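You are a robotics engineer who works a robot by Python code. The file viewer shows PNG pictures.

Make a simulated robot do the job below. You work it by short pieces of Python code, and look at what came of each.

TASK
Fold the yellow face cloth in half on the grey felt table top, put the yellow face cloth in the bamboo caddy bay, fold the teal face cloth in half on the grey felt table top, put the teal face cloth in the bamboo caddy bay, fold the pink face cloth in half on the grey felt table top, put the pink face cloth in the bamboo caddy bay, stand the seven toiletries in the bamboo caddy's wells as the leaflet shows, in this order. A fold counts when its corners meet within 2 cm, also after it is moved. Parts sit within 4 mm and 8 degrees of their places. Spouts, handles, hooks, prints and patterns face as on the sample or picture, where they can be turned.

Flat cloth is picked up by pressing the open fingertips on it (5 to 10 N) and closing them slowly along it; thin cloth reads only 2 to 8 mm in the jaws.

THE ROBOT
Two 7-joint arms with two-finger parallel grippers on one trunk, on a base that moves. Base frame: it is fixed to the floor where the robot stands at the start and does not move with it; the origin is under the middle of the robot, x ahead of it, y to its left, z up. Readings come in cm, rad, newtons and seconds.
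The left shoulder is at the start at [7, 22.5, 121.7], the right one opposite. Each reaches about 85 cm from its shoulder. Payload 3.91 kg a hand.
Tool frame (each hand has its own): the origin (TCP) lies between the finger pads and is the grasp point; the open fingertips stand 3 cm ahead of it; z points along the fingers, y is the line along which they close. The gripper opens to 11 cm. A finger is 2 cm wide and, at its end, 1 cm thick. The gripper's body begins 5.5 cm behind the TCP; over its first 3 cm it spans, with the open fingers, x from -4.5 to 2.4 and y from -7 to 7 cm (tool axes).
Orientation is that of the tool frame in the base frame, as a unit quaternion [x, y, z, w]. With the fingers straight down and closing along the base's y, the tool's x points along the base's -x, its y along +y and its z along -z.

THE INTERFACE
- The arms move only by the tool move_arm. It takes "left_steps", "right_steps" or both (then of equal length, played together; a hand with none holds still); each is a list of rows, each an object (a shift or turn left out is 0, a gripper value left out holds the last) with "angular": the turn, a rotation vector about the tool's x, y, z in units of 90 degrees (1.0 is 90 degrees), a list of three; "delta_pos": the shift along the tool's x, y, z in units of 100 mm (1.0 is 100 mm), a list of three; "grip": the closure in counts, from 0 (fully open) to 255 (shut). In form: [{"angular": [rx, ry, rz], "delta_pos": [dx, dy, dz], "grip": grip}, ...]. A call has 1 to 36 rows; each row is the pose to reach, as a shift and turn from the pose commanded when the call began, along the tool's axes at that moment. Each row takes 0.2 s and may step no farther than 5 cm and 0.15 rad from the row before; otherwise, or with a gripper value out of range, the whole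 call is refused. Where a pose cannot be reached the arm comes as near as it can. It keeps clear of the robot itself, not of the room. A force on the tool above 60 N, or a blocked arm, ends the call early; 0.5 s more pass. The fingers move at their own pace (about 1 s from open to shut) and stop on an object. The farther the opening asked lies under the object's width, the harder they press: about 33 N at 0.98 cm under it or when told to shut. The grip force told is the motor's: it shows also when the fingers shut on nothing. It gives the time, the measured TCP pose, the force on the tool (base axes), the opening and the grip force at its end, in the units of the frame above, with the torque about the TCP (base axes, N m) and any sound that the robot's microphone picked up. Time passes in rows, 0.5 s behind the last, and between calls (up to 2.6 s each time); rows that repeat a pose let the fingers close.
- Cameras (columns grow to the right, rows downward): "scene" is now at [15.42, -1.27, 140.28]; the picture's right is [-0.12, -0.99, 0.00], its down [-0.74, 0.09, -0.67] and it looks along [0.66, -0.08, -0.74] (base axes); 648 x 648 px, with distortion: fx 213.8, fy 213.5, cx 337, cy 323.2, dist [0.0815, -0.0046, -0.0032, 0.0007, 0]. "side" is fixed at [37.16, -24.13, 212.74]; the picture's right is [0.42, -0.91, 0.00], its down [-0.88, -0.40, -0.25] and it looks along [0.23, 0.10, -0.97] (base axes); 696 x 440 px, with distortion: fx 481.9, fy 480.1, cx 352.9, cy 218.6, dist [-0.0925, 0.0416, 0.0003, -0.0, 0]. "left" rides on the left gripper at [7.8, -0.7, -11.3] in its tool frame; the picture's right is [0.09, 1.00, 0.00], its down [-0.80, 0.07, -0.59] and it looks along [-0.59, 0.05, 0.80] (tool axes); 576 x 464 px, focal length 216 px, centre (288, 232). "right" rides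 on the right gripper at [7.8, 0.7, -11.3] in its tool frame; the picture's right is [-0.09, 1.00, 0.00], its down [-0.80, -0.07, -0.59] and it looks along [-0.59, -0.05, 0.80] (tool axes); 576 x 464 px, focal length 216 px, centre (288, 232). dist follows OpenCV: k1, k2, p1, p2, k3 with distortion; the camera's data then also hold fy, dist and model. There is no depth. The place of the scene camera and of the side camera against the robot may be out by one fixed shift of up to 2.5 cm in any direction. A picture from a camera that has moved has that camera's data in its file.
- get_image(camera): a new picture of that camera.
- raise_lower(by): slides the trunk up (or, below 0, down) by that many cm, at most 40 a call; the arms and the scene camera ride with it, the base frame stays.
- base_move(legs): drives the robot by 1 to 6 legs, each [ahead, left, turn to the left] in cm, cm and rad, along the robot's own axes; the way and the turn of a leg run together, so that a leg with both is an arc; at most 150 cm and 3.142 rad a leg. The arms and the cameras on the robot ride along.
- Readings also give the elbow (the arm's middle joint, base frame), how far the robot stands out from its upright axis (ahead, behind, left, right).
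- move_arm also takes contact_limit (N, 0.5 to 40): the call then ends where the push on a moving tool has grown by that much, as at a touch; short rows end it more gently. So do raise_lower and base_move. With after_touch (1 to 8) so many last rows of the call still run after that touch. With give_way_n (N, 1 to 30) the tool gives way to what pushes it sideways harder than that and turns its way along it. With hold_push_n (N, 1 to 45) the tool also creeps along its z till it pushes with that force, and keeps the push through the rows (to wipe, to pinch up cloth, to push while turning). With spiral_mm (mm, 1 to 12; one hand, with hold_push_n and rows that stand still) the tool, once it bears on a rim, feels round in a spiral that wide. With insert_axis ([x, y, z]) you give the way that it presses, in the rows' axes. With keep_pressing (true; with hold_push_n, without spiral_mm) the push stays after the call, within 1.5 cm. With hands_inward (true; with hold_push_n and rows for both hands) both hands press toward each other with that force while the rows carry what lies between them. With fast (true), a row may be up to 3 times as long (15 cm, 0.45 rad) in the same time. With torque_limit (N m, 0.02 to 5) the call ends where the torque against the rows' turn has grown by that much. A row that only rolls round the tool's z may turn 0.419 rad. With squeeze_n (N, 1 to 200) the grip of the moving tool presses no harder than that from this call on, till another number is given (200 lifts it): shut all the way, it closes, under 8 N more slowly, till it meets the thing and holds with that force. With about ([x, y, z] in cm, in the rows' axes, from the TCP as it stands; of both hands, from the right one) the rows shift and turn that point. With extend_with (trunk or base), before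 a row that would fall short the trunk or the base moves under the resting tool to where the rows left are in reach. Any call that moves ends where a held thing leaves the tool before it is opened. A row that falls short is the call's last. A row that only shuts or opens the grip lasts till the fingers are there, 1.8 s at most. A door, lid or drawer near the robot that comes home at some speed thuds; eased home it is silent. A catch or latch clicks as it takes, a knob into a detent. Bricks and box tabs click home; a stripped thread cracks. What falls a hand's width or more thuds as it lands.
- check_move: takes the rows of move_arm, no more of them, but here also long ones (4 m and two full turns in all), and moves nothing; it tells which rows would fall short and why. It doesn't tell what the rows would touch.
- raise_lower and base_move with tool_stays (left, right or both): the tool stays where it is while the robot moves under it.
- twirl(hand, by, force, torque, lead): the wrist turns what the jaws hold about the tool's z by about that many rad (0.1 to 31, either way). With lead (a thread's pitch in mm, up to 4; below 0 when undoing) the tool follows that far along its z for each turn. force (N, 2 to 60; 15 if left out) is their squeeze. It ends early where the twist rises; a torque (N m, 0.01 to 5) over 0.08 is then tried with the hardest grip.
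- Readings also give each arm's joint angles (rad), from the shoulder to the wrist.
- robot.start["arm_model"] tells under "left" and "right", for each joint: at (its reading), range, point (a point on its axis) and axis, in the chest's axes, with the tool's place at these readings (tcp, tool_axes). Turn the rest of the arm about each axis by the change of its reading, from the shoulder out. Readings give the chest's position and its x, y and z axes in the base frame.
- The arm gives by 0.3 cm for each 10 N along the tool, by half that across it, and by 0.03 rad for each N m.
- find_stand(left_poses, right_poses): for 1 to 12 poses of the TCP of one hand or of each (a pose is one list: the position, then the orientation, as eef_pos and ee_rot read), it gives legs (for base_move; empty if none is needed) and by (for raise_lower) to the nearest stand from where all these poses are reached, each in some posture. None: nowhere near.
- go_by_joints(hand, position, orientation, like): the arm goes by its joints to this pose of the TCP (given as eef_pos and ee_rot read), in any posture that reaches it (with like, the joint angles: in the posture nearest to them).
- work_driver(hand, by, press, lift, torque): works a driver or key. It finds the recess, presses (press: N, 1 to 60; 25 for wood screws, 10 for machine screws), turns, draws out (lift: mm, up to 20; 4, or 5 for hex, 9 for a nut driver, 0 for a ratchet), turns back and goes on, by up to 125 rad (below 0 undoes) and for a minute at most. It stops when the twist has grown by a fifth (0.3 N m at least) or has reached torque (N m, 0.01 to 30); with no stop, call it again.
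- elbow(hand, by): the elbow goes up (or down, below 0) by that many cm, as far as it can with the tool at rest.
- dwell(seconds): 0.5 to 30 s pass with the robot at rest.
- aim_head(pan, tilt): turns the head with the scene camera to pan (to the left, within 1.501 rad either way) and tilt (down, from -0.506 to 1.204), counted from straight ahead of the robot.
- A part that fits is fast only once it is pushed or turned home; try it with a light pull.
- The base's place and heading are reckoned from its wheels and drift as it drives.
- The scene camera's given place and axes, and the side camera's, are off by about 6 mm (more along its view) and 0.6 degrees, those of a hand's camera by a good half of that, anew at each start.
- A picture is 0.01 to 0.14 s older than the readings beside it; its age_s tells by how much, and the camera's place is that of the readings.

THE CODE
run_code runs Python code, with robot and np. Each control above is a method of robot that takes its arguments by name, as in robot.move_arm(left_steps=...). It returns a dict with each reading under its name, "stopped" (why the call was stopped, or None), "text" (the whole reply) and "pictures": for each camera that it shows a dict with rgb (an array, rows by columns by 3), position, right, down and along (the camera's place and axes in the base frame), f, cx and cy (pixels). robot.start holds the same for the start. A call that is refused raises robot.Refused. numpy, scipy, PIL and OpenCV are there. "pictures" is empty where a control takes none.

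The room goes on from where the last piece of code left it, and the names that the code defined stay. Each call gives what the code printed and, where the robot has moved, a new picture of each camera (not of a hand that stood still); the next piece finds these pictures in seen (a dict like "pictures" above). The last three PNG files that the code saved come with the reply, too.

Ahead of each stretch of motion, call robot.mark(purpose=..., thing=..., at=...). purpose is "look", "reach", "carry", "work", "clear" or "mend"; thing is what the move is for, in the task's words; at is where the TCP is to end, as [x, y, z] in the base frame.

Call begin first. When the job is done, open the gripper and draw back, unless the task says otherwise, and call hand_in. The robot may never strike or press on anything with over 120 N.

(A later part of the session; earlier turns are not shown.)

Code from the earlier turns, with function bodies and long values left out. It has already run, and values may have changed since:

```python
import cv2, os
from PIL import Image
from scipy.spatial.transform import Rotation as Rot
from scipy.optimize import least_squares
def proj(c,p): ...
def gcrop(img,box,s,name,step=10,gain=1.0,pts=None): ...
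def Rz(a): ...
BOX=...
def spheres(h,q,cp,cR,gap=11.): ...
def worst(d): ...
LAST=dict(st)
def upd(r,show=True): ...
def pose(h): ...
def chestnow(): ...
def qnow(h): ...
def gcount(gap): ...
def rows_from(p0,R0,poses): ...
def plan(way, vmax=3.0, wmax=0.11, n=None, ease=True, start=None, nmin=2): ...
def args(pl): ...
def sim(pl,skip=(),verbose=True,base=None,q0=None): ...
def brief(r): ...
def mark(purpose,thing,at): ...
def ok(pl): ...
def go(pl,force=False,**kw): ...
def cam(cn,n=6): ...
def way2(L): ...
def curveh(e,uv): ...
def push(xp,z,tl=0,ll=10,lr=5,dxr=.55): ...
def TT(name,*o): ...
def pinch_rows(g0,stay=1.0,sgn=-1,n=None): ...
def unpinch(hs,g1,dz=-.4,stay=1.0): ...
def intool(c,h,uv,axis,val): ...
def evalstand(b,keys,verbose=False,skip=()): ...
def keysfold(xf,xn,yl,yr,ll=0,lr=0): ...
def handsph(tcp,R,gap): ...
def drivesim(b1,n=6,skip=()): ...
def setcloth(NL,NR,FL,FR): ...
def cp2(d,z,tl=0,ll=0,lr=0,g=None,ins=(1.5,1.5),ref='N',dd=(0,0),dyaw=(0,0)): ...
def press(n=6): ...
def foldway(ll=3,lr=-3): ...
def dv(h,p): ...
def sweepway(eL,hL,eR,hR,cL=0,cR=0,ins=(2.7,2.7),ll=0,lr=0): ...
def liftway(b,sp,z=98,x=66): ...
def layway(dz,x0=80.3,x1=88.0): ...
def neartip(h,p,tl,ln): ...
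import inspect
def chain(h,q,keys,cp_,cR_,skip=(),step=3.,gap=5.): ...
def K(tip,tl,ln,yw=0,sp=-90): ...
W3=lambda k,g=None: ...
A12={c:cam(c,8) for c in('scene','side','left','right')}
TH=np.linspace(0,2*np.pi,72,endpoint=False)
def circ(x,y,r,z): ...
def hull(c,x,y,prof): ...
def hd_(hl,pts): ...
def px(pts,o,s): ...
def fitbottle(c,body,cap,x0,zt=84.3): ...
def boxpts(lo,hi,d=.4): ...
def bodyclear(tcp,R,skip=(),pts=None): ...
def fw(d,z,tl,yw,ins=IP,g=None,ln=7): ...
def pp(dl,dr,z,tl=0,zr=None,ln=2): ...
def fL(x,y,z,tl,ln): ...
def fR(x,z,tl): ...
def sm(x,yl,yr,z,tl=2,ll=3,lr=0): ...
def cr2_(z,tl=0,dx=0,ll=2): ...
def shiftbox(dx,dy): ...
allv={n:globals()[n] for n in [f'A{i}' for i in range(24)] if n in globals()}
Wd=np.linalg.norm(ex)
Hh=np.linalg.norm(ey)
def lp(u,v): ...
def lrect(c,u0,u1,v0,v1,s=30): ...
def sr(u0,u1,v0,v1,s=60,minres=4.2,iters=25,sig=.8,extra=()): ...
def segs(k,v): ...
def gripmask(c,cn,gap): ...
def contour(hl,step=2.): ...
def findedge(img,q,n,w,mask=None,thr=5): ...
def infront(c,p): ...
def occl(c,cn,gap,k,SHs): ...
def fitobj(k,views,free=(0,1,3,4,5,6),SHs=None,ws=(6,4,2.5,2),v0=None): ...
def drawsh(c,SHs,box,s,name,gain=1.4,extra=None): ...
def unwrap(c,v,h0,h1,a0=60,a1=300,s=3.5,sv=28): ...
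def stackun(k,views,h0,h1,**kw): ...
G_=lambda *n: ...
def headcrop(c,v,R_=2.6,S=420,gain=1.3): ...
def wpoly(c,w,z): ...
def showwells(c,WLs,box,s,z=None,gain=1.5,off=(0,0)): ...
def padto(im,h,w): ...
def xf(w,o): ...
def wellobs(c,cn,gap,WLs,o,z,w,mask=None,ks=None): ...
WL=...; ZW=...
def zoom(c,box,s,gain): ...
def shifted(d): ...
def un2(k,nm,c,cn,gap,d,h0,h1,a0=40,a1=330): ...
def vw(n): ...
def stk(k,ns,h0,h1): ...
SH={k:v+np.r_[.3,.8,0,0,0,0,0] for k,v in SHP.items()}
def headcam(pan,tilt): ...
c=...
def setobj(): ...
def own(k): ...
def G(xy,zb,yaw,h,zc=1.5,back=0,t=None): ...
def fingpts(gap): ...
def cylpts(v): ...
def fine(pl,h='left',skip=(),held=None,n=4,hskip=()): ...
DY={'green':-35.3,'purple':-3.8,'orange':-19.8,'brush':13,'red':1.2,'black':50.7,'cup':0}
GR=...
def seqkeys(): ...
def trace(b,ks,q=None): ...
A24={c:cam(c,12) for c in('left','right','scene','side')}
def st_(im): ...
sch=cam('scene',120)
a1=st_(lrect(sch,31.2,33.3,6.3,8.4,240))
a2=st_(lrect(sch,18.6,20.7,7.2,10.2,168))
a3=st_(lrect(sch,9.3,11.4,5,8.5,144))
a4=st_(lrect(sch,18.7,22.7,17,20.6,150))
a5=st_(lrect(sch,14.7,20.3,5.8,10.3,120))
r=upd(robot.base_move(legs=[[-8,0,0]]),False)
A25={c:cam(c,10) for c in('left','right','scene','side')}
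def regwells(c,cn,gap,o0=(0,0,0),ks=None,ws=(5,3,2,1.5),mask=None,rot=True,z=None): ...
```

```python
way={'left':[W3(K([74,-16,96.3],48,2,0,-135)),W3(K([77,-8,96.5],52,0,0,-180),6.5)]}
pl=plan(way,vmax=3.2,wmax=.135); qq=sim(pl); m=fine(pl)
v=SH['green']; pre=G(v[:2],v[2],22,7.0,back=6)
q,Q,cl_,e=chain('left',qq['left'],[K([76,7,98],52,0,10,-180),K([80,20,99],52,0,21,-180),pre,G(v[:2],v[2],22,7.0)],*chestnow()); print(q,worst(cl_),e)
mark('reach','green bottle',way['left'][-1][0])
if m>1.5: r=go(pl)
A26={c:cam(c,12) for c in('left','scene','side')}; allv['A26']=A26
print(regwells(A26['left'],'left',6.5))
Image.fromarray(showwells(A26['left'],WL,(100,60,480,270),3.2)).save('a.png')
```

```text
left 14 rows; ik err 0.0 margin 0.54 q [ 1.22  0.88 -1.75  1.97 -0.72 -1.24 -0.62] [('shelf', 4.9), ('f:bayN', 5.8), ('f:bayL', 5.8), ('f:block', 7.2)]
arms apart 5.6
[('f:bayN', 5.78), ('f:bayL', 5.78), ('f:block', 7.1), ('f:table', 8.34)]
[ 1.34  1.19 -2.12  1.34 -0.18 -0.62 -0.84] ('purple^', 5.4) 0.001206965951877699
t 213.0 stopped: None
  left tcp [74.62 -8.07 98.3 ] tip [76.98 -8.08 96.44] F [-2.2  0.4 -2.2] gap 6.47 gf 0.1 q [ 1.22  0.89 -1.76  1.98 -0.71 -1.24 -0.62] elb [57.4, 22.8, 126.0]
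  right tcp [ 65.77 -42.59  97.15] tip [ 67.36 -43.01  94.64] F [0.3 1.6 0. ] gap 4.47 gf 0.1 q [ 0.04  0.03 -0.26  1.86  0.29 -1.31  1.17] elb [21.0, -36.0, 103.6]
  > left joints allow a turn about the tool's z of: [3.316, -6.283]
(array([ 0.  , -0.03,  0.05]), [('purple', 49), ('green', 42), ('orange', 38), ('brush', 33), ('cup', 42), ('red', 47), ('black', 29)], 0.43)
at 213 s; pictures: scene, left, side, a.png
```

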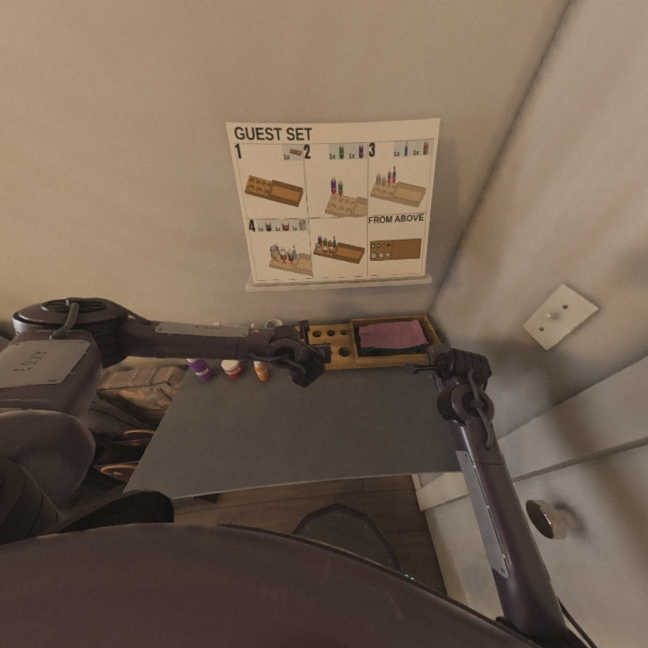

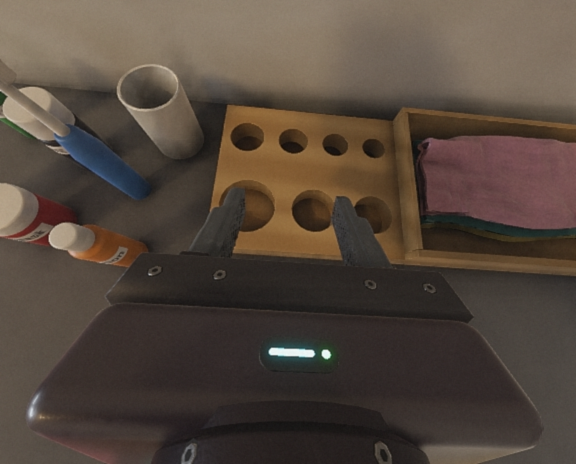

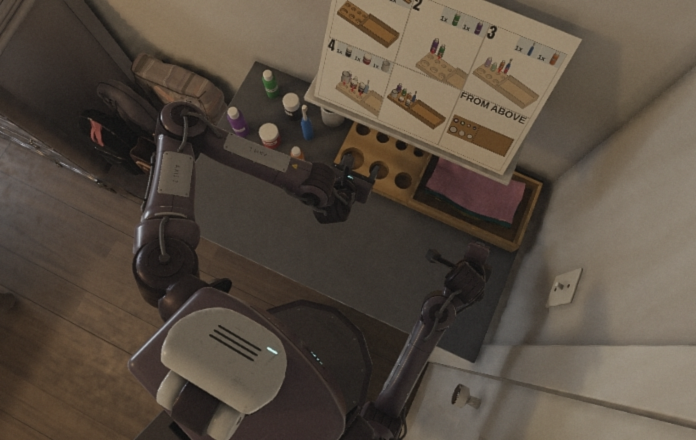

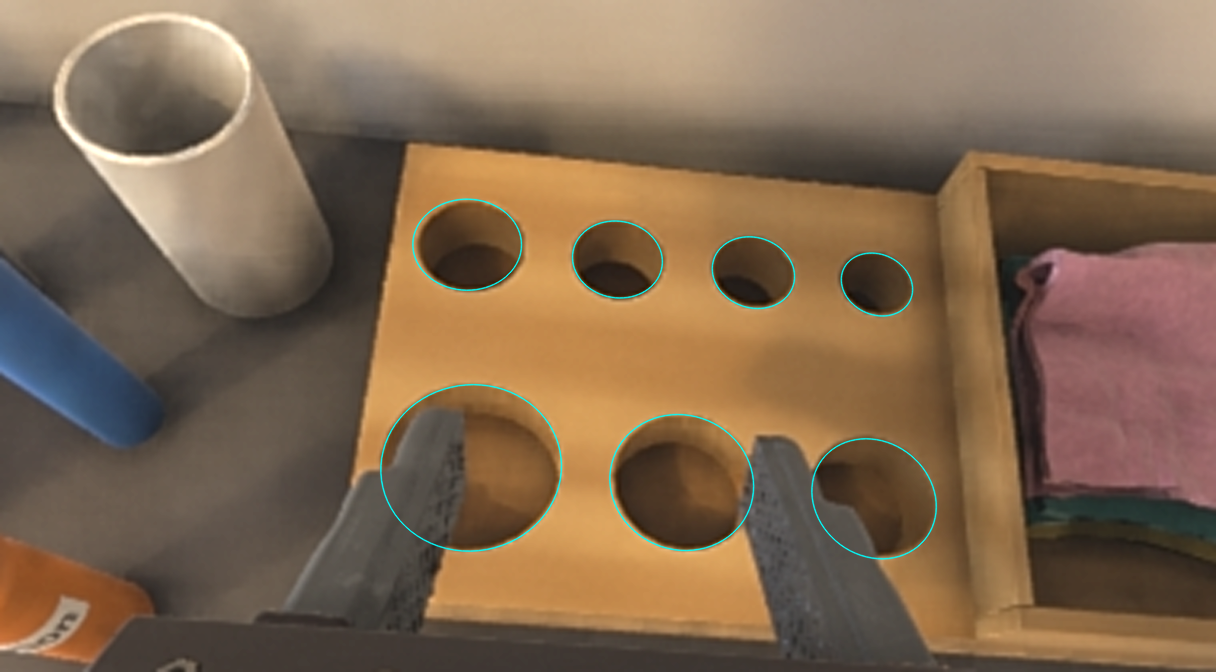

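```python
c26=cam('left',24); A26['left']=c26
def fitwell(c,cn,gap,k,z=None,fixr=False,mask=None):
    z=ZW if z is None else z; w=WL[k].copy()
    for ww in(3,2,1.5):
        o=wellobs(c,cn,gap,{k:w},np.zeros(3),z,ww,mask)
        if not o: return None
        e=o[0][1]; f=lambda x:np.r_[hd_(wpoly(c,x,z),e),(x[2]-WL[k][2])*(200 if fixr else 3)]
        s=least_squares(f,w,lambda x:np.stack([(f(x+np.eye(3)[i]*.02)-f(x))/.02 for i in range(3)],1),loss='soft_l1',f_scale=.4,max_nfev=10); w=s.x
    return w,len(e),round(float(np.median(np.abs(s.fun))),2)
W26={}
for k in WL:
    o=fitwell(c26,'left',6.5,k); W26[k]=o[0]; print(k,o,o[0]-WL[k])
ex_=[wpoly(c26,w,z)[:,0,:] for w in W26.values() for z in(ZW,84.9)]
Image.fromarray(drawsh(c26,{},(215,110,410,245),6,None,1.9,ex_)).save('a.png')
for k in('cup','brush','orange','red'):
    v,obs,e=fitobj(k,[(c26,'left',6.5)],free=(0,1)); print(k,v[:2],v[:2]-SH[k][:2],e)
```

```text
purple (array([89.71, -2.52,  2.14]), 49, 0.08) [-0.09 -0.2  -0.04]
green (array([89.72, -8.51,  1.89]), 42, 0.07) [-0.02 -0.07  0.04]
orange (array([ 89.72, -14.11,   1.7 ]), 37, 0.06) [ 0.02 -0.   -0.03]
brush (array([ 89.71, -19.3 ,   1.5 ]), 33, 0.07) [ 0.03  0.04 -0.02]
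cup (array([80.22, -3.49,  3.29]), 41, 0.14) [ 0.01  0.03 -0.01]
red (array([ 80.23, -11.5 ,   2.69]), 46, 0.08) [-0.   -0.14 -0.03]
black (array([ 80.17, -18.63,   2.44]), 29, 0.19) [0.01 0.11 0.02]
cup [90.67  7.37] [-0.21  0.05] 0.23
brush [82.4  11.05] [-0.32 -0.08] 0.29
orange [73.98  9.93] [-0.14  0.04] 0.31
red [76.91 20.11] [-0.16 -0.01] 0.34
at 213 s; pictures: a.png
```

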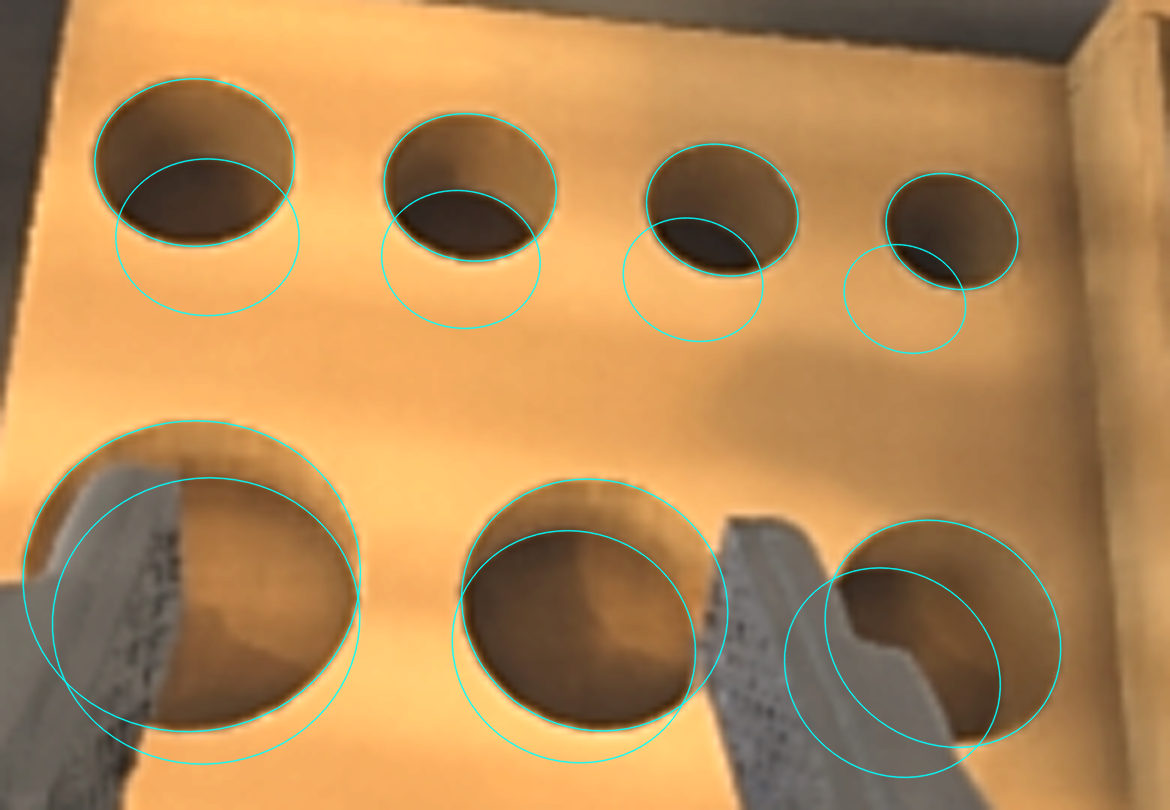

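```python
WL={k:W26[k].copy() for k in W26}; ZF=84.9
for k in SH: SH[k][0]-=.18
setobj()
GR['green'].update(h=7.0,yp=22); GR['purple'].update(h=8.2,yp=-3)
def cyc(k,via):
    v=SH[k]; g=GR[k]; h,yp=g['h'],g['yp']; yq=yp+DY[k]; w=WL[k]
    return [G(v[:2],84.3,yp,h,back=6),G(v[:2],84.3,yp,h)]+[G(p[:2],p[2],yp+(yq-yp)*p[3],h) for p in via]+[G(w[:2],88.3,yq,h),G(w[:2],84.9,yq,h),G(w[:2],84.9,yq,h,back=7)]
ks=[K([76,7,98],52,0,10,-180),K([80,20,99],52,0,21,-180)]+cyc('green',[(89,26,91,0),(81,21,94.3,.1),(76,10,94.4,.4),(78,0,91,.7)])+[K([77,5,97.5],52,0,-5,-180),K([72,20,98],52,0,-3,-180)]+cyc('purple',[(76,28,92,0),(75.5,10,94.4,.5),(79,1,91,1)])
x,y,hd=LAST['robot x, y, heading']; BW=(x,y,np.degrees(hd),11.85)
trace(BW,ks,qnow('left'))
```

```text
0 [73.7  6.6 99.8] [ 1.47  1.33 -2.13  2.17 -0.32 -1.16 -0.86] elb [ 50.  32. 132.] wr [ 58.9   4.  111.6] ('shelf', 10.3)
1 [ 77.8  19.2 100.8] [ 1.52  1.56 -2.09  2.03 -0.35 -0.97 -0.92] elb [ 44.  36. 132.] wr [ 63.8  13.8 112.6] ('shelf', 9.4)
2 [85.2 24.6 95.9] [ 1.43  1.38 -2.12  1.63 -0.22 -0.75 -0.92] elb [ 48.  33. 131.] wr [ 71.3  19.  107.6] ('brush^^', 9.1)
3 [89.6 26.3 92.2] [ 1.33  1.2  -2.12  1.35 -0.17 -0.61 -0.85] elb [ 52.  30. 130.] wr [ 75.7  20.8 103.9] ('purple^', 5.4)
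4 [87.9 25.6 98.9] [ 1.48  1.38 -2.06  1.58 -0.32 -0.69 -0.92] elb [ 48.  33. 132.] wr [ 74.   20.  110.6] ('brush^^', 6.9)
5 [ 79.9  20.6 102.2] [ 1.53  1.6  -2.05  1.98 -0.35 -0.87 -1.  ] elb [ 43.  36. 133.] wr [ 65.7  15.9 113.9] ('shelf', 8.5)
6 [ 74.8   9.8 102.3] [ 1.49  1.51 -2.08  2.2  -0.25 -1.02 -1.07] elb [ 45.  35. 132.] wr [ 60.    7.8 114. ] ('shelf', 8.6)
7 [76.8  0.1 98.9] [ 1.44  1.17 -2.1   2.05 -0.18 -1.02 -1.06] elb [ 53.  29. 131.] wr [ 61.9   0.8 110.6] ('shelf', 9.4)
8 [88.6 -8.2 96.2] [ 1.4   0.81 -2.02  1.53 -0.22 -0.67 -1.08] elb [ 59.  20. 129.] wr [ 74.   -4.8 107.9] ('shelf', 0.9)
9 [88.6 -8.2 92.8] [ 1.34  0.76 -2.06  1.44 -0.14 -0.66 -1.09] elb [ 59.  19. 127.] wr [ 74.   -4.8 104.5] ('shelf', 1.7)
10 [83.2 -7.  97.1] [ 1.42  0.93 -2.06  1.76 -0.19 -0.79 -1.1 ] elb [ 58.  24. 130.] wr [ 68.6  -3.5 108.8] ('shelf', 2.9)
11 [74.6  5.2 99.3] [ 1.38  1.41 -2.13  2.14  0.07 -0.89 -1.39] elb [ 47.  34. 131.] wr [ 59.7   6.5 111. ] ('shelf', 5.5)
12 [69.6 20.1 99.8] [ 1.24  1.91 -2.12  2.19  0.22 -0.5  -1.65] elb [ 34.  38. 135.] wr [ 54.7  20.9 111.5] ('shelf', 12.7)
13 [70.3 29.7 97.1] [ 1.18  1.93 -2.13  1.94  0.27 -0.22 -1.6 ] elb [ 33.  38. 136.] wr [ 55.4  30.5 108.8] ('purple^', 18.1)
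14 [75.  29.5 93.4] [ 1.14  1.7  -2.13  1.74  0.32 -0.24 -1.49] elb [ 39.  37. 133.] wr [ 60.1  30.3 105.1] ('purple^', 12.1)
15 [ 74.8  28.1 101.1] [ 1.21  1.92 -1.93  1.96  0.05 -0.26 -1.53] elb [ 34.  38. 136.] wr [ 59.9  28.9 112.8] ('purple^', 13.6)
16 [ 74.3  10.1 103.5] [ 1.27  1.66 -1.88  2.23 -0.09 -0.76 -1.4 ] elb [ 41.  37. 133.] wr [ 59.4  11.4 115.2] ('shelf', 11.5)
17 [ 77.8   1.1 100.1] [ 1.26  1.28 -1.87  2.05 -0.14 -0.91 -1.26] elb [ 50.  31. 130.] wr [ 63.    2.9 111.8] ('shelf', 8.5)
18 [88.5 -2.4 97.4] [ 1.26  0.98 -1.8   1.61 -0.26 -0.74 -1.17] elb [ 56.  25. 127.] wr [ 73.7  -0.6 109.1] ('shelf', 1.2)
19 [88.5 -2.4 94. ] [ 1.21  0.93 -1.84  1.53 -0.16 -0.72 -1.19] elb [ 57.  24. 126.] wr [ 73.7  -0.6 105.7] ('shelf', 2.2)
20 [83.1 -1.7 98.3] [ 1.26  1.1  -1.83  1.83 -0.22 -0.85 -1.18] elb [ 54.  28. 128.] wr [ 68.2   0.1 110. ] ('shelf', 3.5)
at 213 s; pictures: none, as the robot has not moved
```

```python
cp_,cR_=chestnow(); S=spheres('left',qnow('left'),cp_,cR_,6.5); S=S[S[:,4]<5]
def ovl(c,box,s,gain):
    ex_=[]
    for x_,y_,z_,r_,t_ in S:
        if r_<2.3: continue
        p=np.array([x_,y_,z_]); d=p-c['position']; d/=np.linalg.norm(d); a=np.cross(d,[0,0,1]); a/=np.linalg.norm(a); b=np.cross(d,a)
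        if infront(c,p): ex_.append(proj(c,p+r_*(np.outer(np.cos(TH),a)+np.outer(np.sin(TH),b))))
    lo,hi=BOX['shelf']
    for z_ in(118,121): ex_.append(proj(c,[[75,6.6,z_],[75,-40.5,z_],[90,-40.5,z_],[90,6.6,z_]]))
    ex_+=[wpoly(c,w,ZW)[:,0,:] for w in WL.values()]
    return drawsh(c,{},box,s,None,gain,ex_)
Image.fromarray(ovl(A26['side'],(130,60,540,260),3,1.8)).save('a.png'); Image.fromarray(ovl(A26['scene'],(100,250,450,410),3.5,1.5)).save('b.png')
gcrop(A12['scene']['rgb'],(335,230,400,300),10,'c.png',10,1.4)
```

```text
at 213 s; pictures: a.png, b.png, c.png
```

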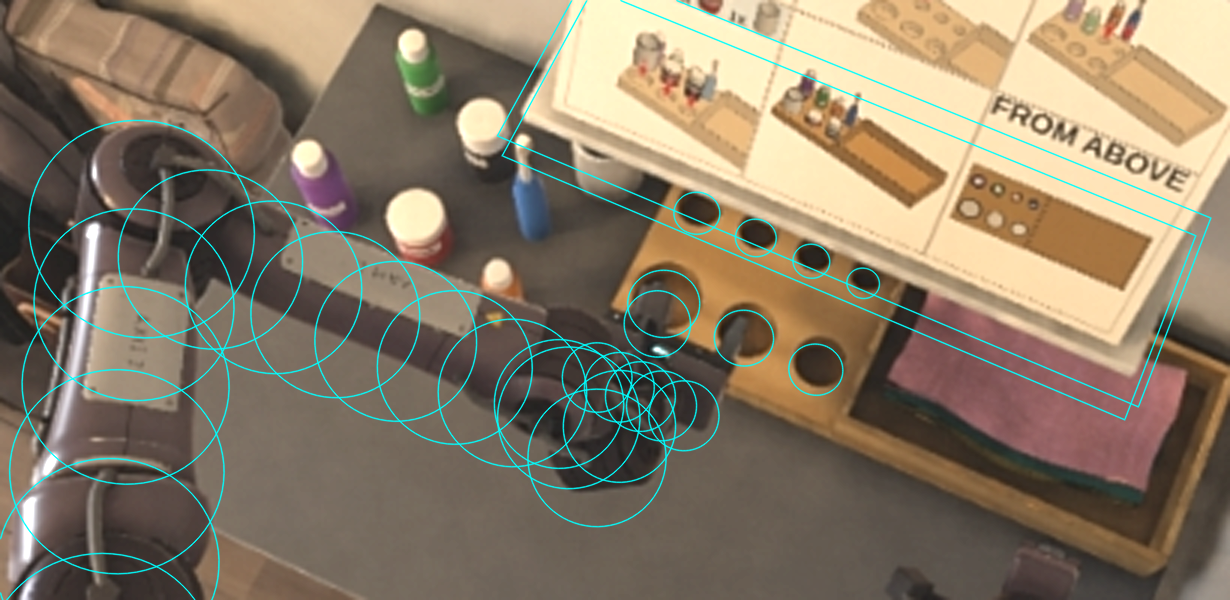

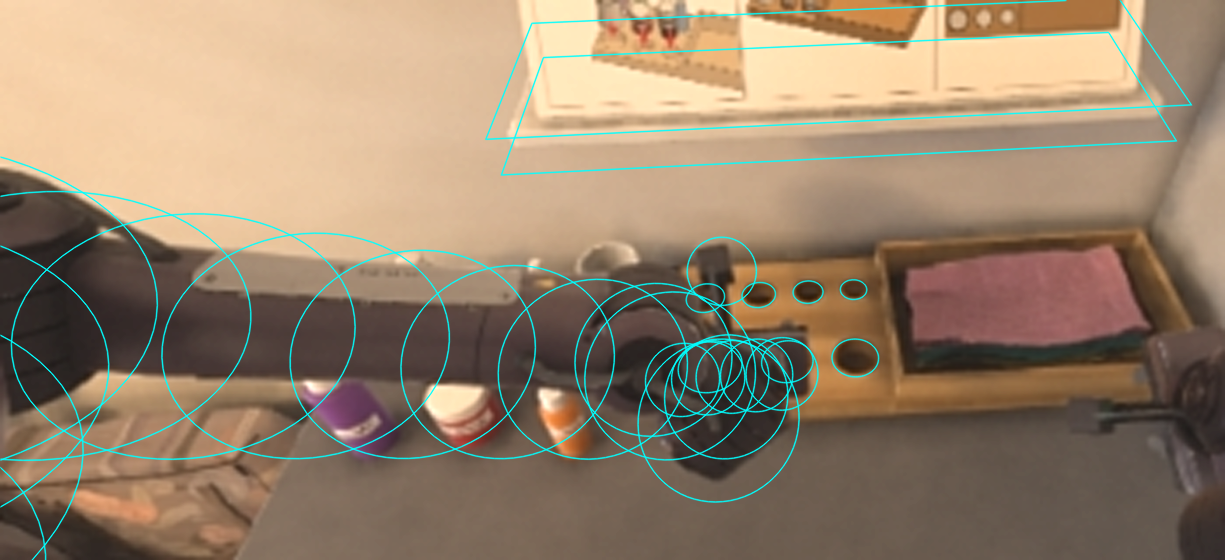

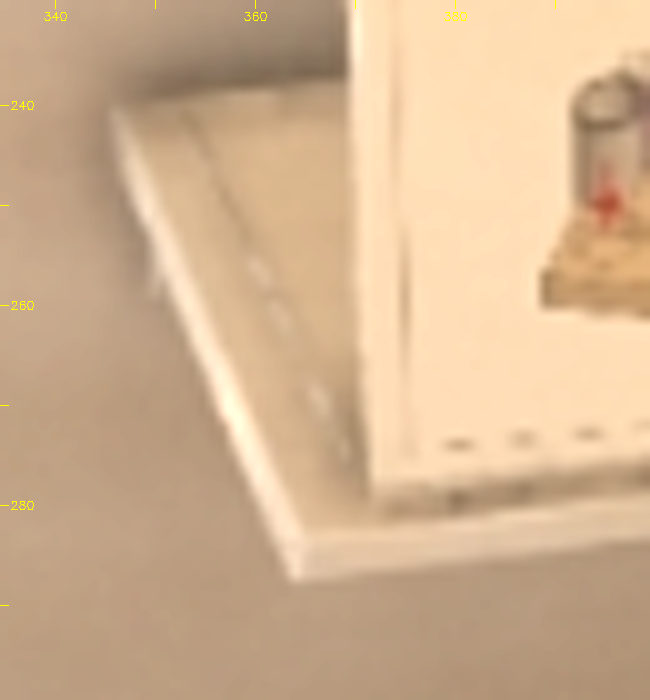

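```python
BOX['shelf']=([76.2,-40.2,118.2],[100,6.4,121])
v=SH['green']; pre=G(v[:2],v[2],22,7.0,back=6)
way={'left':[W3(K([76,7,98],52,0,10,-180)),W3(K([80,20,99],52,0,20,-180)),W3(pre)]}
pl=plan(way,vmax=3.6); qq=sim(pl); m=fine(pl)
mark('reach','green bottle',pre[0])
if m>1.5: r=go(pl)
def look(k,n=12,box=None,s=4,others=True):
    c=cam('left',n); g=LAST['left_finger_gap']; v,obs,e=fitobj(k,[(c,'left',g)],free=(0,1),ws=(5,3,2,1.5)); print(k,v[:2],'moved',(v-SH[k])[:2],e,[len(o[2]) for o in obs]); S_=dict(SH); S_[k]=v
    u=proj(c,v[:3]+[0,0,v[6]*.6]).round().astype(int); box=box or (max(u[0]-110,0),max(u[1]-90,0),min(u[0]+110,576),u[1]+90)
    drawsh(c,{k:v},box,s,'a.png',1.5); return c,v
c,vg=look('green')
Image.fromarray(unwrap(c,vg,2.5,6,90,330,4.5,30)).save('b.png')
```

```text
left 13 rows; ik err 0.0 margin 0.33 q [ 1.44  1.39 -2.12  1.66 -0.22 -0.76 -0.92] [('f:black^', 1.4), ('purple^', 1.7), ('f:brush^^', 2.4), ('f:purple^', 2.9)]
arms apart 18.1
[('b:purple^', 1.21), ('f:black^', 1.31), ('f:brush^^', 2.18), ('f:purple^', 2.46)]
Traceback (most recent call last):
  File "code164", line 11, in <module>
    c,vg=look('green')
         ~~~~^^^^^^^^^
  File "code164", line 8, in look
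    c=cam('left',n); g=LAST['left_finger_gap']; v,obs,e=fitobj(k,[(c,'left',g)],free=(0,1),ws=(5,3,2,1.5)); print(k,v[:2],'moved',(v-SH[k])[:2],e,[len(o[2]) for o in obs]); S_=dict(SH); S_[k]=v
                                                        ~~~~~~^^^^^^^^^^^^^^^^^^^^^^^^^^^^^^^^^^^^^^^^^^^^
  File "code141", line 57, in fitobj
    s=least_squares(f,v[free],loss='soft_l1',f_scale=.5,diff_step=2e-4 if max(free)<3 else 1e-3,x_scale=.1); v[free]=s.x
  File "code141", line 56, in f
    u=v.copy(); u[free]=x; sg=segs(k,u); return np.r_[np.concatenate([hd_(hull(c,u[0],u[1],sg[i]),e) for c,i,e in obs]),.3*(x-vi[free])]
                                                      ~~~~~~~~~~~~~~^^^^^^^^^^^^^^^^^^^^^^^^^^^^^^^^^^^^^^^^^^^^^^^^^^^
ValueError: need at least one array to concatenate
at 213 s; pictures: none, as the robot has not moved
```

```python
def static(p,R,gap,skip=(),n=3):
    return fine({'left':(None,None,[(p,R,gap)])},skip=skip,n=n)
for yp in(12,16,20,24,28):
    print(yp,end=' '); static(*G(v[:2],v[2],yp,7.1),5.6,skip=own('green')); print('  pre',end=' '); static(*G(v[:2],v[2],yp,7.1,back=6),5.6,skip=own('green'))
pre=G(v[:2],v[2],20,7.1,back=6)
way={'left':[W3(K([75.5,7,99],52,0,10,-180)),W3(K([79.5,21,101],52,0,19,-180),5.6),W3(K([84,24.5,98.3],52,0,20,-180)),W3(pre)]}
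pl=plan(way,vmax=3.6); qq=sim(pl); m=fine(pl)
```

```text
12 [('b:purple^', 0.81), ('b:black^', 1.06), ('f:black^', 1.19)]
  pre [('b:purple^', 1.12), ('b:purple', 1.91), ('f:black^', 1.98)]
16 [('b:purple^', 0.58), ('b:black^', 0.95), ('f:black^', 1.03)]
  pre [('b:purple^', 1.0), ('f:black^', 1.75), ('f:purple^', 2.44)]
20 [('b:purple^', 0.56), ('f:black^', 0.95), ('b:black^', 0.95)]
  pre [('b:purple^', 1.11), ('f:black^', 1.6), ('f:purple^', 2.66)]
24 [('f:black^', 0.94), ('b:black^', 0.95), ('b:purple^', 0.97)]
  pre [('f:black^', 1.53), ('b:purple^', 1.54), ('f:purple^', 3.05)]
28 [('b:black^', 0.95), ('f:black^', 0.99), ('b:purple^', 1.65)]
  pre [('f:black^', 1.5), ('b:purple^', 2.23), ('b:brush^^', 2.85)]
left 14 rows; ik err 0.0 margin 0.29 q [ 1.44  1.41 -2.12  1.67 -0.18 -0.73 -0.98] [('purple^', 1.5), ('f:black^', 1.8), ('f:purple^', 3.0), ('f:green^', 3.2)]
arms apart 18.0
[('b:purple^', 1.11), ('f:black^', 1.6), ('f:purple^', 2.66), ('f:green^', 2.87)]
at 213 s; pictures: none, as the robot has not moved
```

```python
GR['green'].update(h=7.4,yp=28)
pre=G(v[:2],v[2],28,7.4,back=5.5)
way={'left':[W3(K([75,7,99],52,0,10,-180)),W3(K([79,19.5,101],52,0,23,-180),5.6),W3(K([84.3,23.3,98.4],52,0,28,-180)),W3(pre)]}
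pl=plan(way,vmax=3.6); qq=sim(pl); m=fine(pl)
mark('reach','green bottle',pre[0])
if m>1.3:
    r=go(pl)
    c,vg=look('green')
    Image.fromarray(unwrap(c,vg,2.5,6,90,330,4.5,30)).save('b.png')
```

```text
left 14 rows; ik err 0.0 margin 0.28 q [ 1.47  1.31 -2.12  1.62 -0.38 -0.83 -0.72] [('f:black^', 1.9), ('purple^', 2.6), ('brush^^', 2.8), ('f:green^', 2.9)]
arms apart 18.0
[('f:black^', 1.58), ('b:purple^', 2.23), ('f:green^', 2.59), ('f:green', 2.77)]
t 216.3 stopped: None
  left tcp [85.72 24.24 96.09] tip [87.82 25.35 94.25] F [-1.1 -0.2 -1.2] gap 5.56 gf 0.0 q [ 1.46  1.32 -2.12  1.63 -0.36 -0.84 -0.73] elb [50.0, 32.3, 131.5]
  right tcp [ 65.76 -42.57  97.16] tip [ 67.35 -42.99  94.65] F [-0.1  0.7 -0.3] gap 4.47 gf 0.1 q [ 0.04  0.02 -0.26  1.86  0.29 -1.31  1.17] elb [21.0, -35.9, 103.6]
  > left joints allow a turn about the tool's z of: [2.443, -4.014]
green [90.51 26.77] moved [-0.17 -0.02] 0.27 [62, 58]
at 216 s; pictures: scene, left, side, a.png, b.png
```

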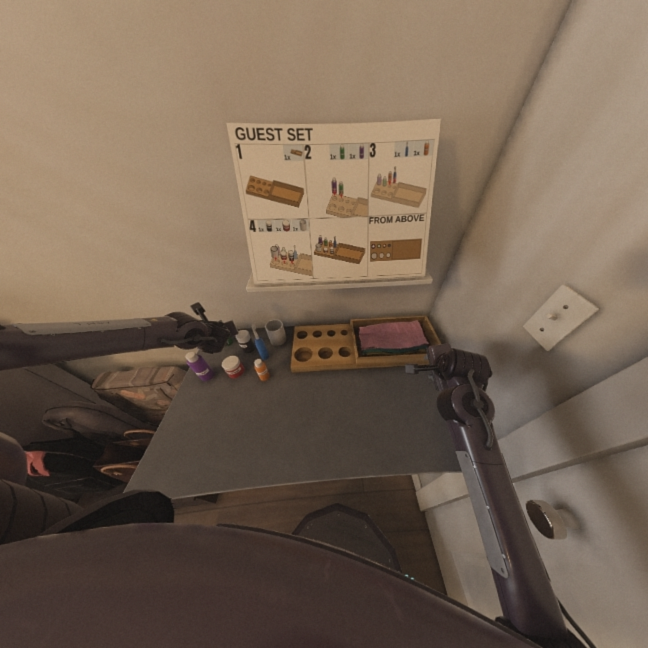

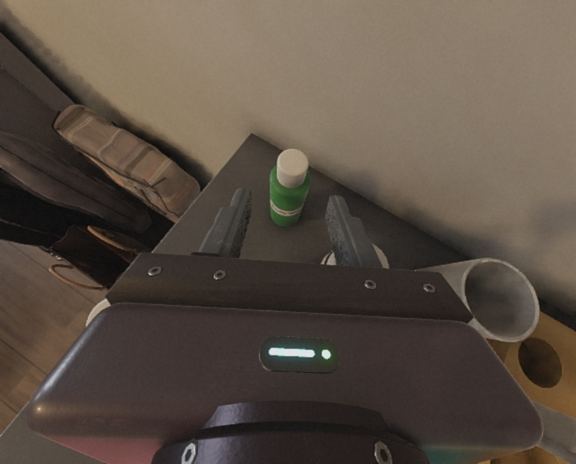

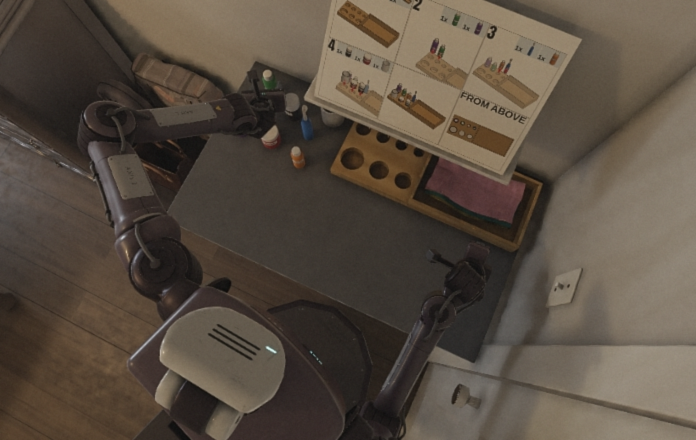

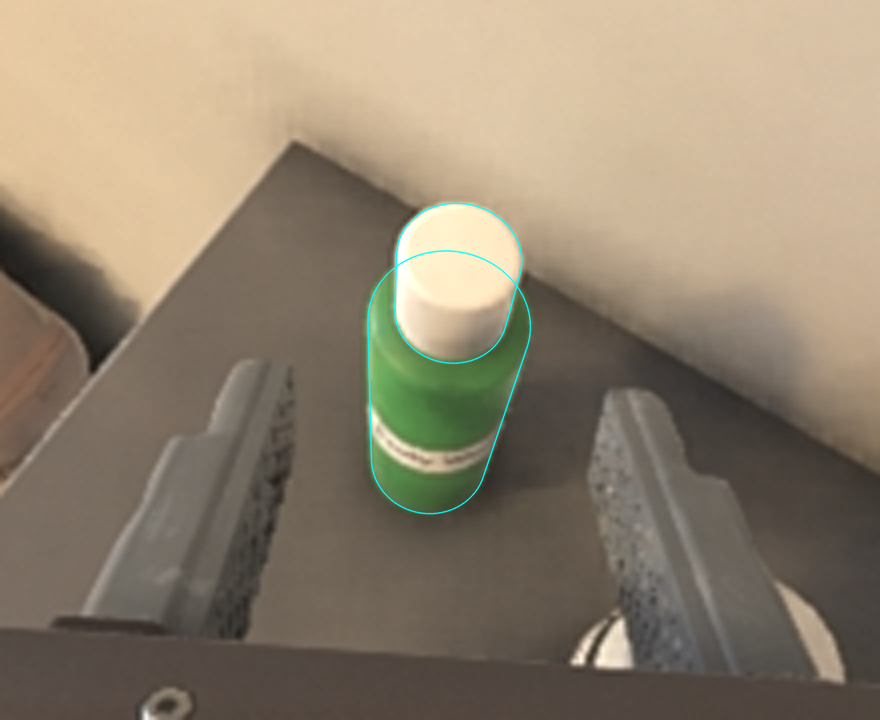

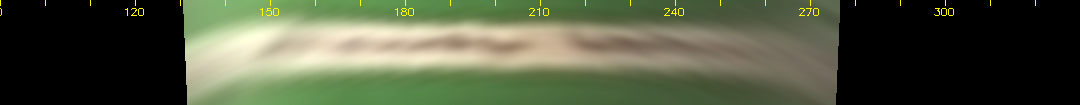

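```python
SH['green'][:2]=vg[:2]; setobj()
def grasp(k,sq=14,gap=None,vmax=1.6,n=1,t=None,zc=1.5):
    v=SH[k]; g=GR[k]; tgt=G(v[:2],v[2],g['yp'],g['h'],t=t,zc=zc); mid=G(v[:2],v[2],g['yp'],g['h'],back=2.5,t=t,zc=zc)
    pl=plan({'left':[W3(mid,gap),W3(tgt,gap)]},vmax=vmax); sim(pl,skip=own(k)); m=fine(pl)
    if m<.35: print('too tight'); return None
    ps=pl['left'][2]; ps+=[(tgt[0],tgt[1],None)]*n+[(tgt[0],tgt[1],0.)]
    a=args(pl); a['left_steps'][-1]['grip']=255
    o,t_=ok(pl)
    if not o: print(t_); return None
    mark('reach',NAME[k],tgt[0]); r=upd(robot.move_arm(**a,squeeze_n=sq),False); brief(r); return r
NAME={'green':'green bottle','purple':'purple bottle','orange':'orange bottle','brush':'toothbrush','red':'red jar','black':'black jar','cup':'white cup'}
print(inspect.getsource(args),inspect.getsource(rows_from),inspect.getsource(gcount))
```

```text
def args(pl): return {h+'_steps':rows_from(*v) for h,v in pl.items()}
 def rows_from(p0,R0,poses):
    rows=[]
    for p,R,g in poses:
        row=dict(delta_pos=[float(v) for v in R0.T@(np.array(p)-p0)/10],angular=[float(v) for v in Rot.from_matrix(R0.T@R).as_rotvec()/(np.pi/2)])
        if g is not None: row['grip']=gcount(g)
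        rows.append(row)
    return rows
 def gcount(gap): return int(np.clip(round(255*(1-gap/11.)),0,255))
at 216 s; pictures: none, as the robot has not moved
```

```python
r=grasp('green')
c,vh=look('green',box=(200,110,380,270),s=5.5)
```

```text
left 6 rows; ik err 0.0 margin 0.45 q [ 1.37  1.18 -2.12  1.37 -0.3  -0.71 -0.71] [('black^', 1.5), ('f:black^', 1.6), ('purple^', 2.2), ('purple', 2.7)]
arms apart 32.9
[('f:green', 1.02), ('f:black^', 1.13), ('b:black^', 1.25), ('f:green^', 1.59)]
t 219.7 stopped: None
  left tcp [89.44 26.21 92.62] tip [91.52 27.33 90.77] F [-0.3  1.3 -0.4] gap 3.46 gf 11.4 q [ 1.4   1.17 -2.16  1.38 -0.3  -0.71 -0.68] elb [53.1, 29.5, 130.2]
  right tcp [ 65.78 -42.54  97.16] tip [ 67.37 -42.96  94.65] F [-0.3  0.9 -0.3] gap 4.47 gf 0.1 q [ 0.04  0.02 -0.26  1.86  0.29 -1.31  1.17] elb [21.0, -35.9, 103.6]
  > left joints allow a turn about the tool's z of: [2.443, -6.283]
green [90.52 26.77] moved [0.01 0.  ] 0.27 [27, 56]
at 220 s; pictures: scene, left, side, a.png
```

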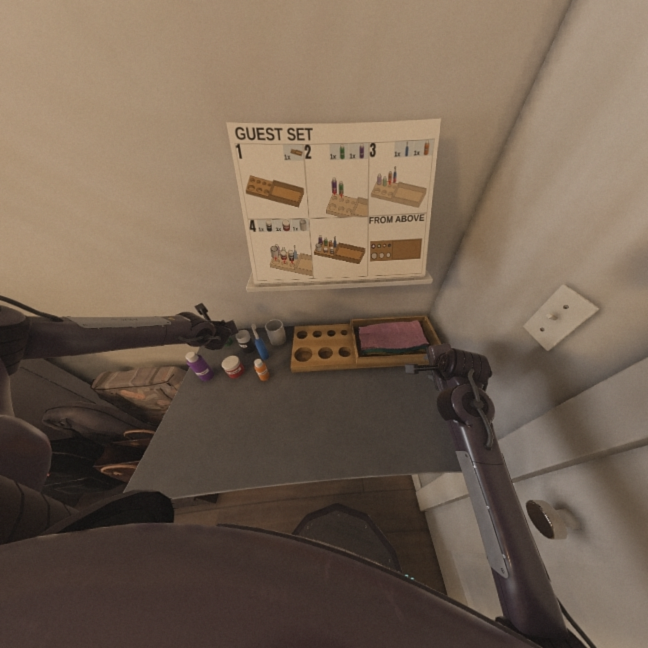

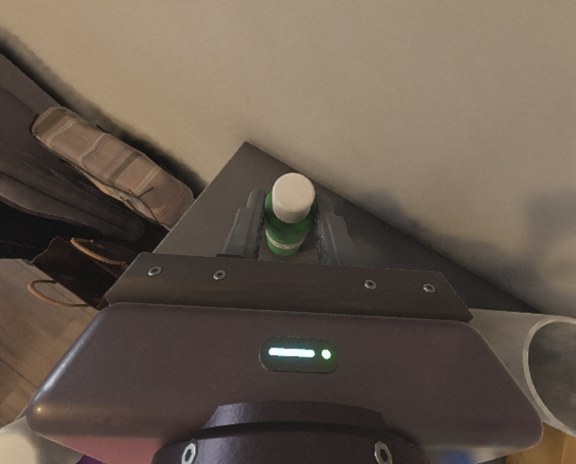

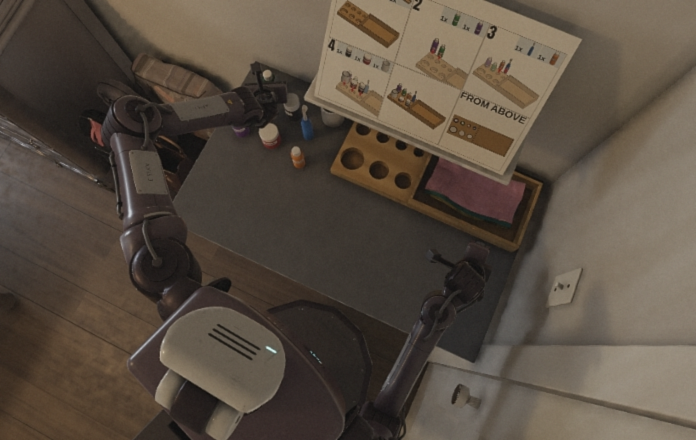

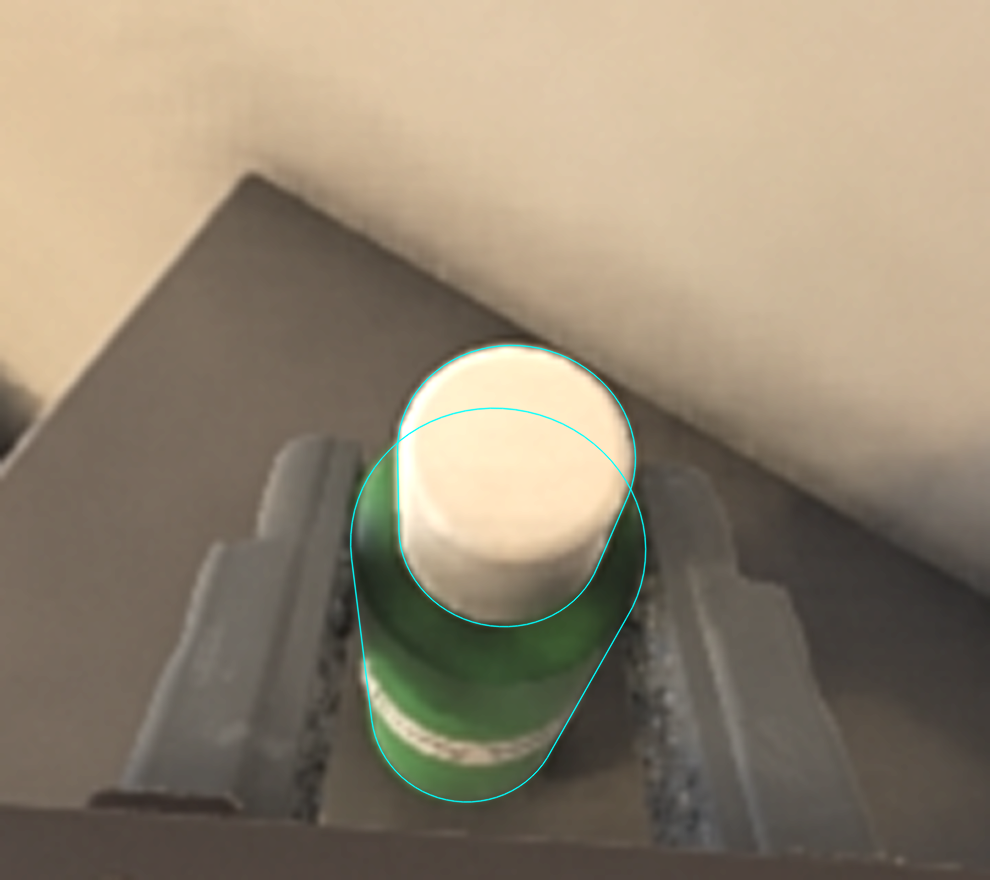

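```python
HELD={}
def sethold(k,v):
    p,R=pose('left'); HELD.update(k=k,R=R,B=R.T@(v[:3]-p),pts=(cylpts(v)-p)@R,v=v.copy())
    if k=='brush': HELD['pts']=np.r_[HELD['pts'],(np.vstack([circ(v[0],v[1],r_,v[2]+z_)[::6] for r_,z_ in((.5,12),(.5,14),(.95,15.2),(.95,17.2))])-p)@R]
def hp(x,y,zb,dyaw):
    R=Rz(dyaw)@HELD['R']; return (np.array([x,y,zb])-R@HELD['B'],R,None)
def carry(via,vmax=3.0,zh=88.3,need=.7,wmax=.11,dy=None):
    k=HELD['k']; d=DY[k] if dy is None else dy; w=WL[k]
    way={'left':[hp(p[0],p[1],p[2],d*p[3]) for p in via]+[hp(w[0],w[1],zh,d)]}
    pl=plan(way,vmax=vmax,wmax=wmax); sim(pl,skip=own(k)); m=fine(pl,skip=own(k),held=HELD['pts'],hskip=('table',),n=5); return pl,m
sethold('green',vh); DY['green']=180-214.5
x0_,y0_=vh[:2]
pl,m=carry([(x0_-.1,y0_,87,0),(88.5,25.6,92.5,.02),(81.5,20.5,95,.15),(75.8,11,95,.45),(77,2,92.3,.75),(84,-6.3,89.7,.97)])
mark('carry','green bottle',pl['left'][2][-1][0])
if m>.7:
    r=go(pl)
    c=cam('left',12); Image.fromarray(showwells(c,WL,(180,110,420,270),4.5)).save('a.png')
```

```text
left 21 rows; ik err 0.0 margin 0.29 q [ 1.44  0.74 -2.04  1.53 -0.37 -0.79 -0.86] [('shelf', 1.3), ('black^', 2.5), ('leaf1', 2.6), ('purple^', 2.7)]
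arms apart 21.7
[('h:block', 0.8), ('h:orange^', 0.96), ('b:black^', 1.76), ('b:purple^', 1.92), ('f:black^', 2.3)]
t 224.4 stopped: None
  left tcp [88.46 -8.38 96.55] tip [90.8  -8.63 94.69] F [-3.2  0.4 -2.9] gap 3.43 gf 13.3 q [ 1.44  0.75 -2.04  1.54 -0.38 -0.79 -0.86] elb [60.1, 18.8, 129.7]
  right tcp [ 65.76 -42.58  97.16] tip [ 67.35 -43.    94.65] F [-0.5  1.4 -0.9] gap 4.47 gf 0.1 q [ 0.04  0.03 -0.26  1.87  0.29 -1.31  1.17] elb [20.9, -36.0, 103.6]
  > left joints allow a turn about the tool's z of: [2.618, -6.109]
at 224 s; pictures: scene, left, side, a.png
```

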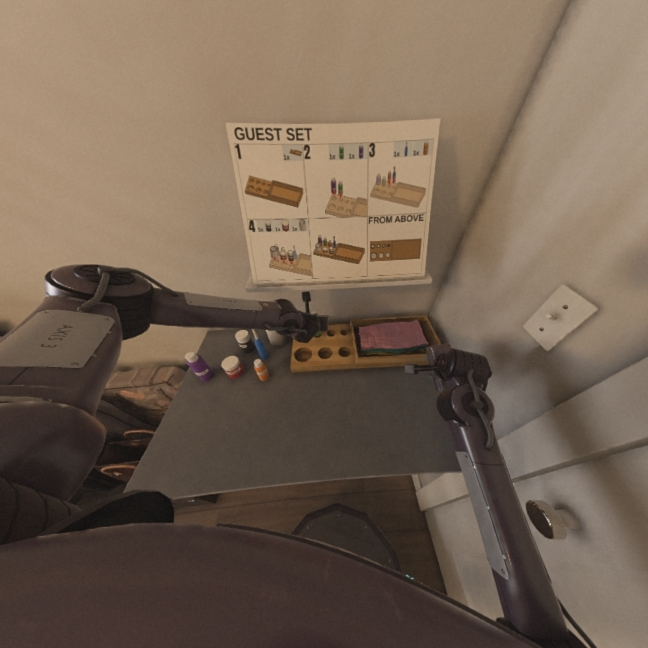

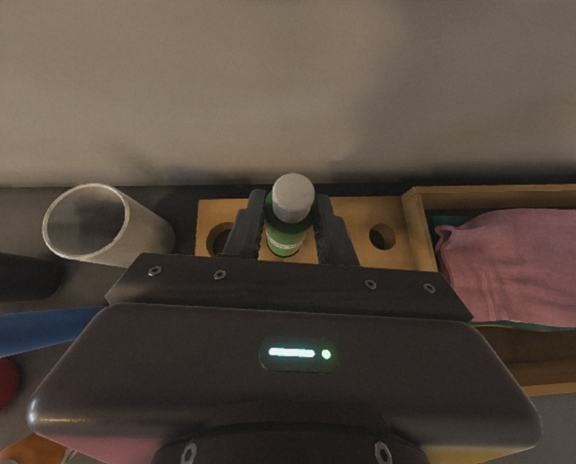

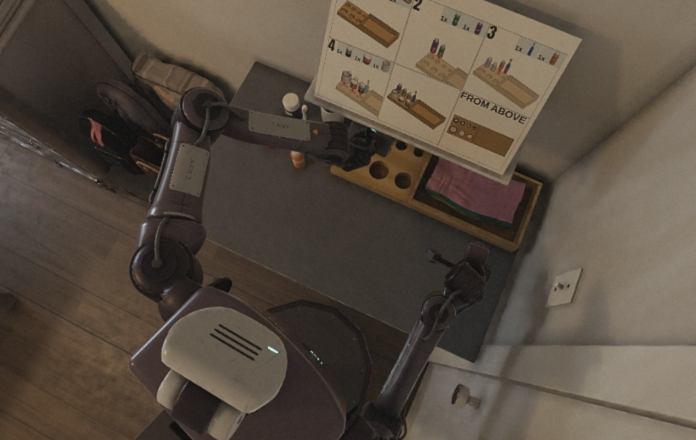

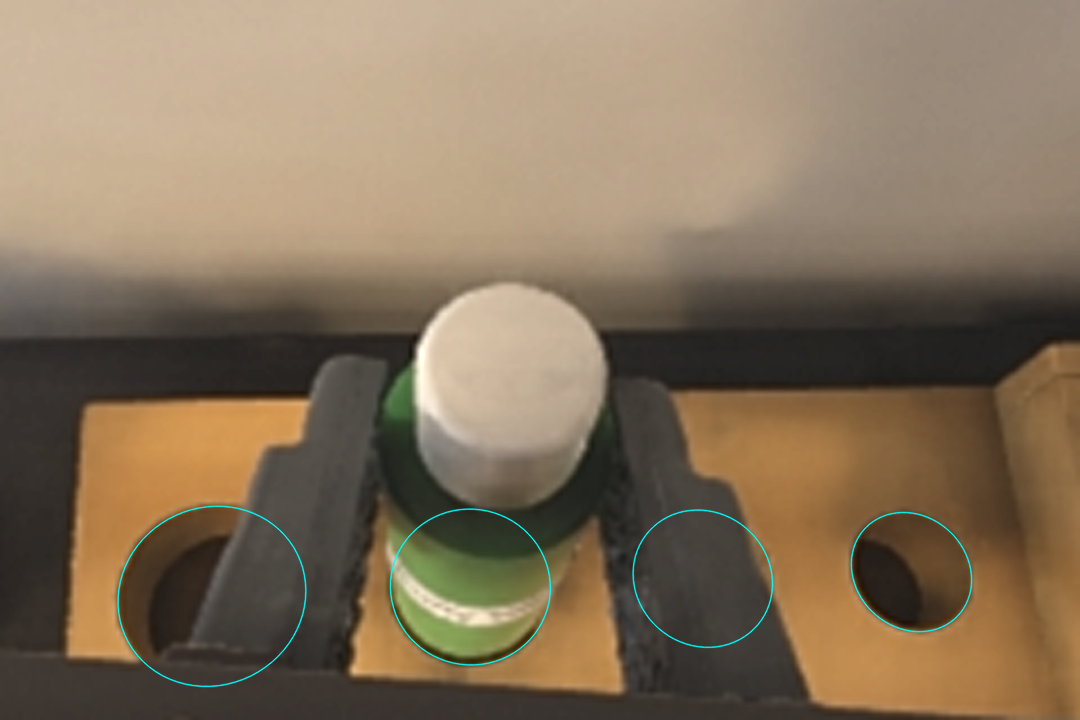

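```python
def heldnow():
    p,R=pose('left'); v=HELD['v'].copy(); v[:3]=p+R@HELD['B']; return v
def align(ks,n=14):
    k=HELD['k']; c=cam('left',n); g=LAST['left_finger_gap']; v0=heldnow(); S_=dict(SH); S_[k]=v0
    m=np.zeros(c['rgb'].shape[:2],np.uint8)
    for k2,v2 in S_.items():
        if infront(c,v2[:3]) and infront(c,v2[:3]+[0,0,v2[6]]):
            for sg in segs(k2,v2): cv2.fillConvexPoly(m,hull(c,v2[0],v2[1],sg).astype(np.int32),1)
    v,obs,e=fitobj(k,[(c,'left',g)],free=(0,1),SHs=S_,ws=(3,2,1.5)); print('held told',v0[:3],'seen',v[:2],e)
    p,R=pose('left'); ax=R@HELD['R'].T@[0,0,1]; print('lean deg',np.degrees(ax[:2]),'yaw',np.degrees(Rot.from_matrix(R@HELD['R'].T).as_rotvec()[2]).round(1))
    o=np.zeros(3)
    if ks:
        o,cnt,e=regwells(c,'left',g,ks=ks,ws=(3,2,1.5),mask=cv2.dilate(m,np.ones((5,5),np.uint8)),rot=False); print('wells off',o,cnt,e)
    w=xf(WL[k],o); d=w[:2]-v[:2]; print('to go',d)
    u=proj(c,v[:3]).round().astype(int); drawsh(c,{k:v},(u[0]-120,max(u[1]-130,0),u[0]+120,u[1]+35),5,'a.png',1.7,[wpoly(c,xf(x_,o),ZW)[:,0,:] for x_ in WL.values() if infront(c,[x_[0],x_[1],ZW])])
    return d
d=align(['purple','brush'])
```

```text
held told [89.62 -8.5  88.22] seen [89.66 -8.52] 0.29
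lean deg [ 0.32 -0.19] yaw -34.4
wells off [ 0.01 -0.01 -0.  ] [('purple', 10), ('brush', 42)] 0.1
to go [ 0.07 -0.01]
at 224 s; pictures: a.png
```

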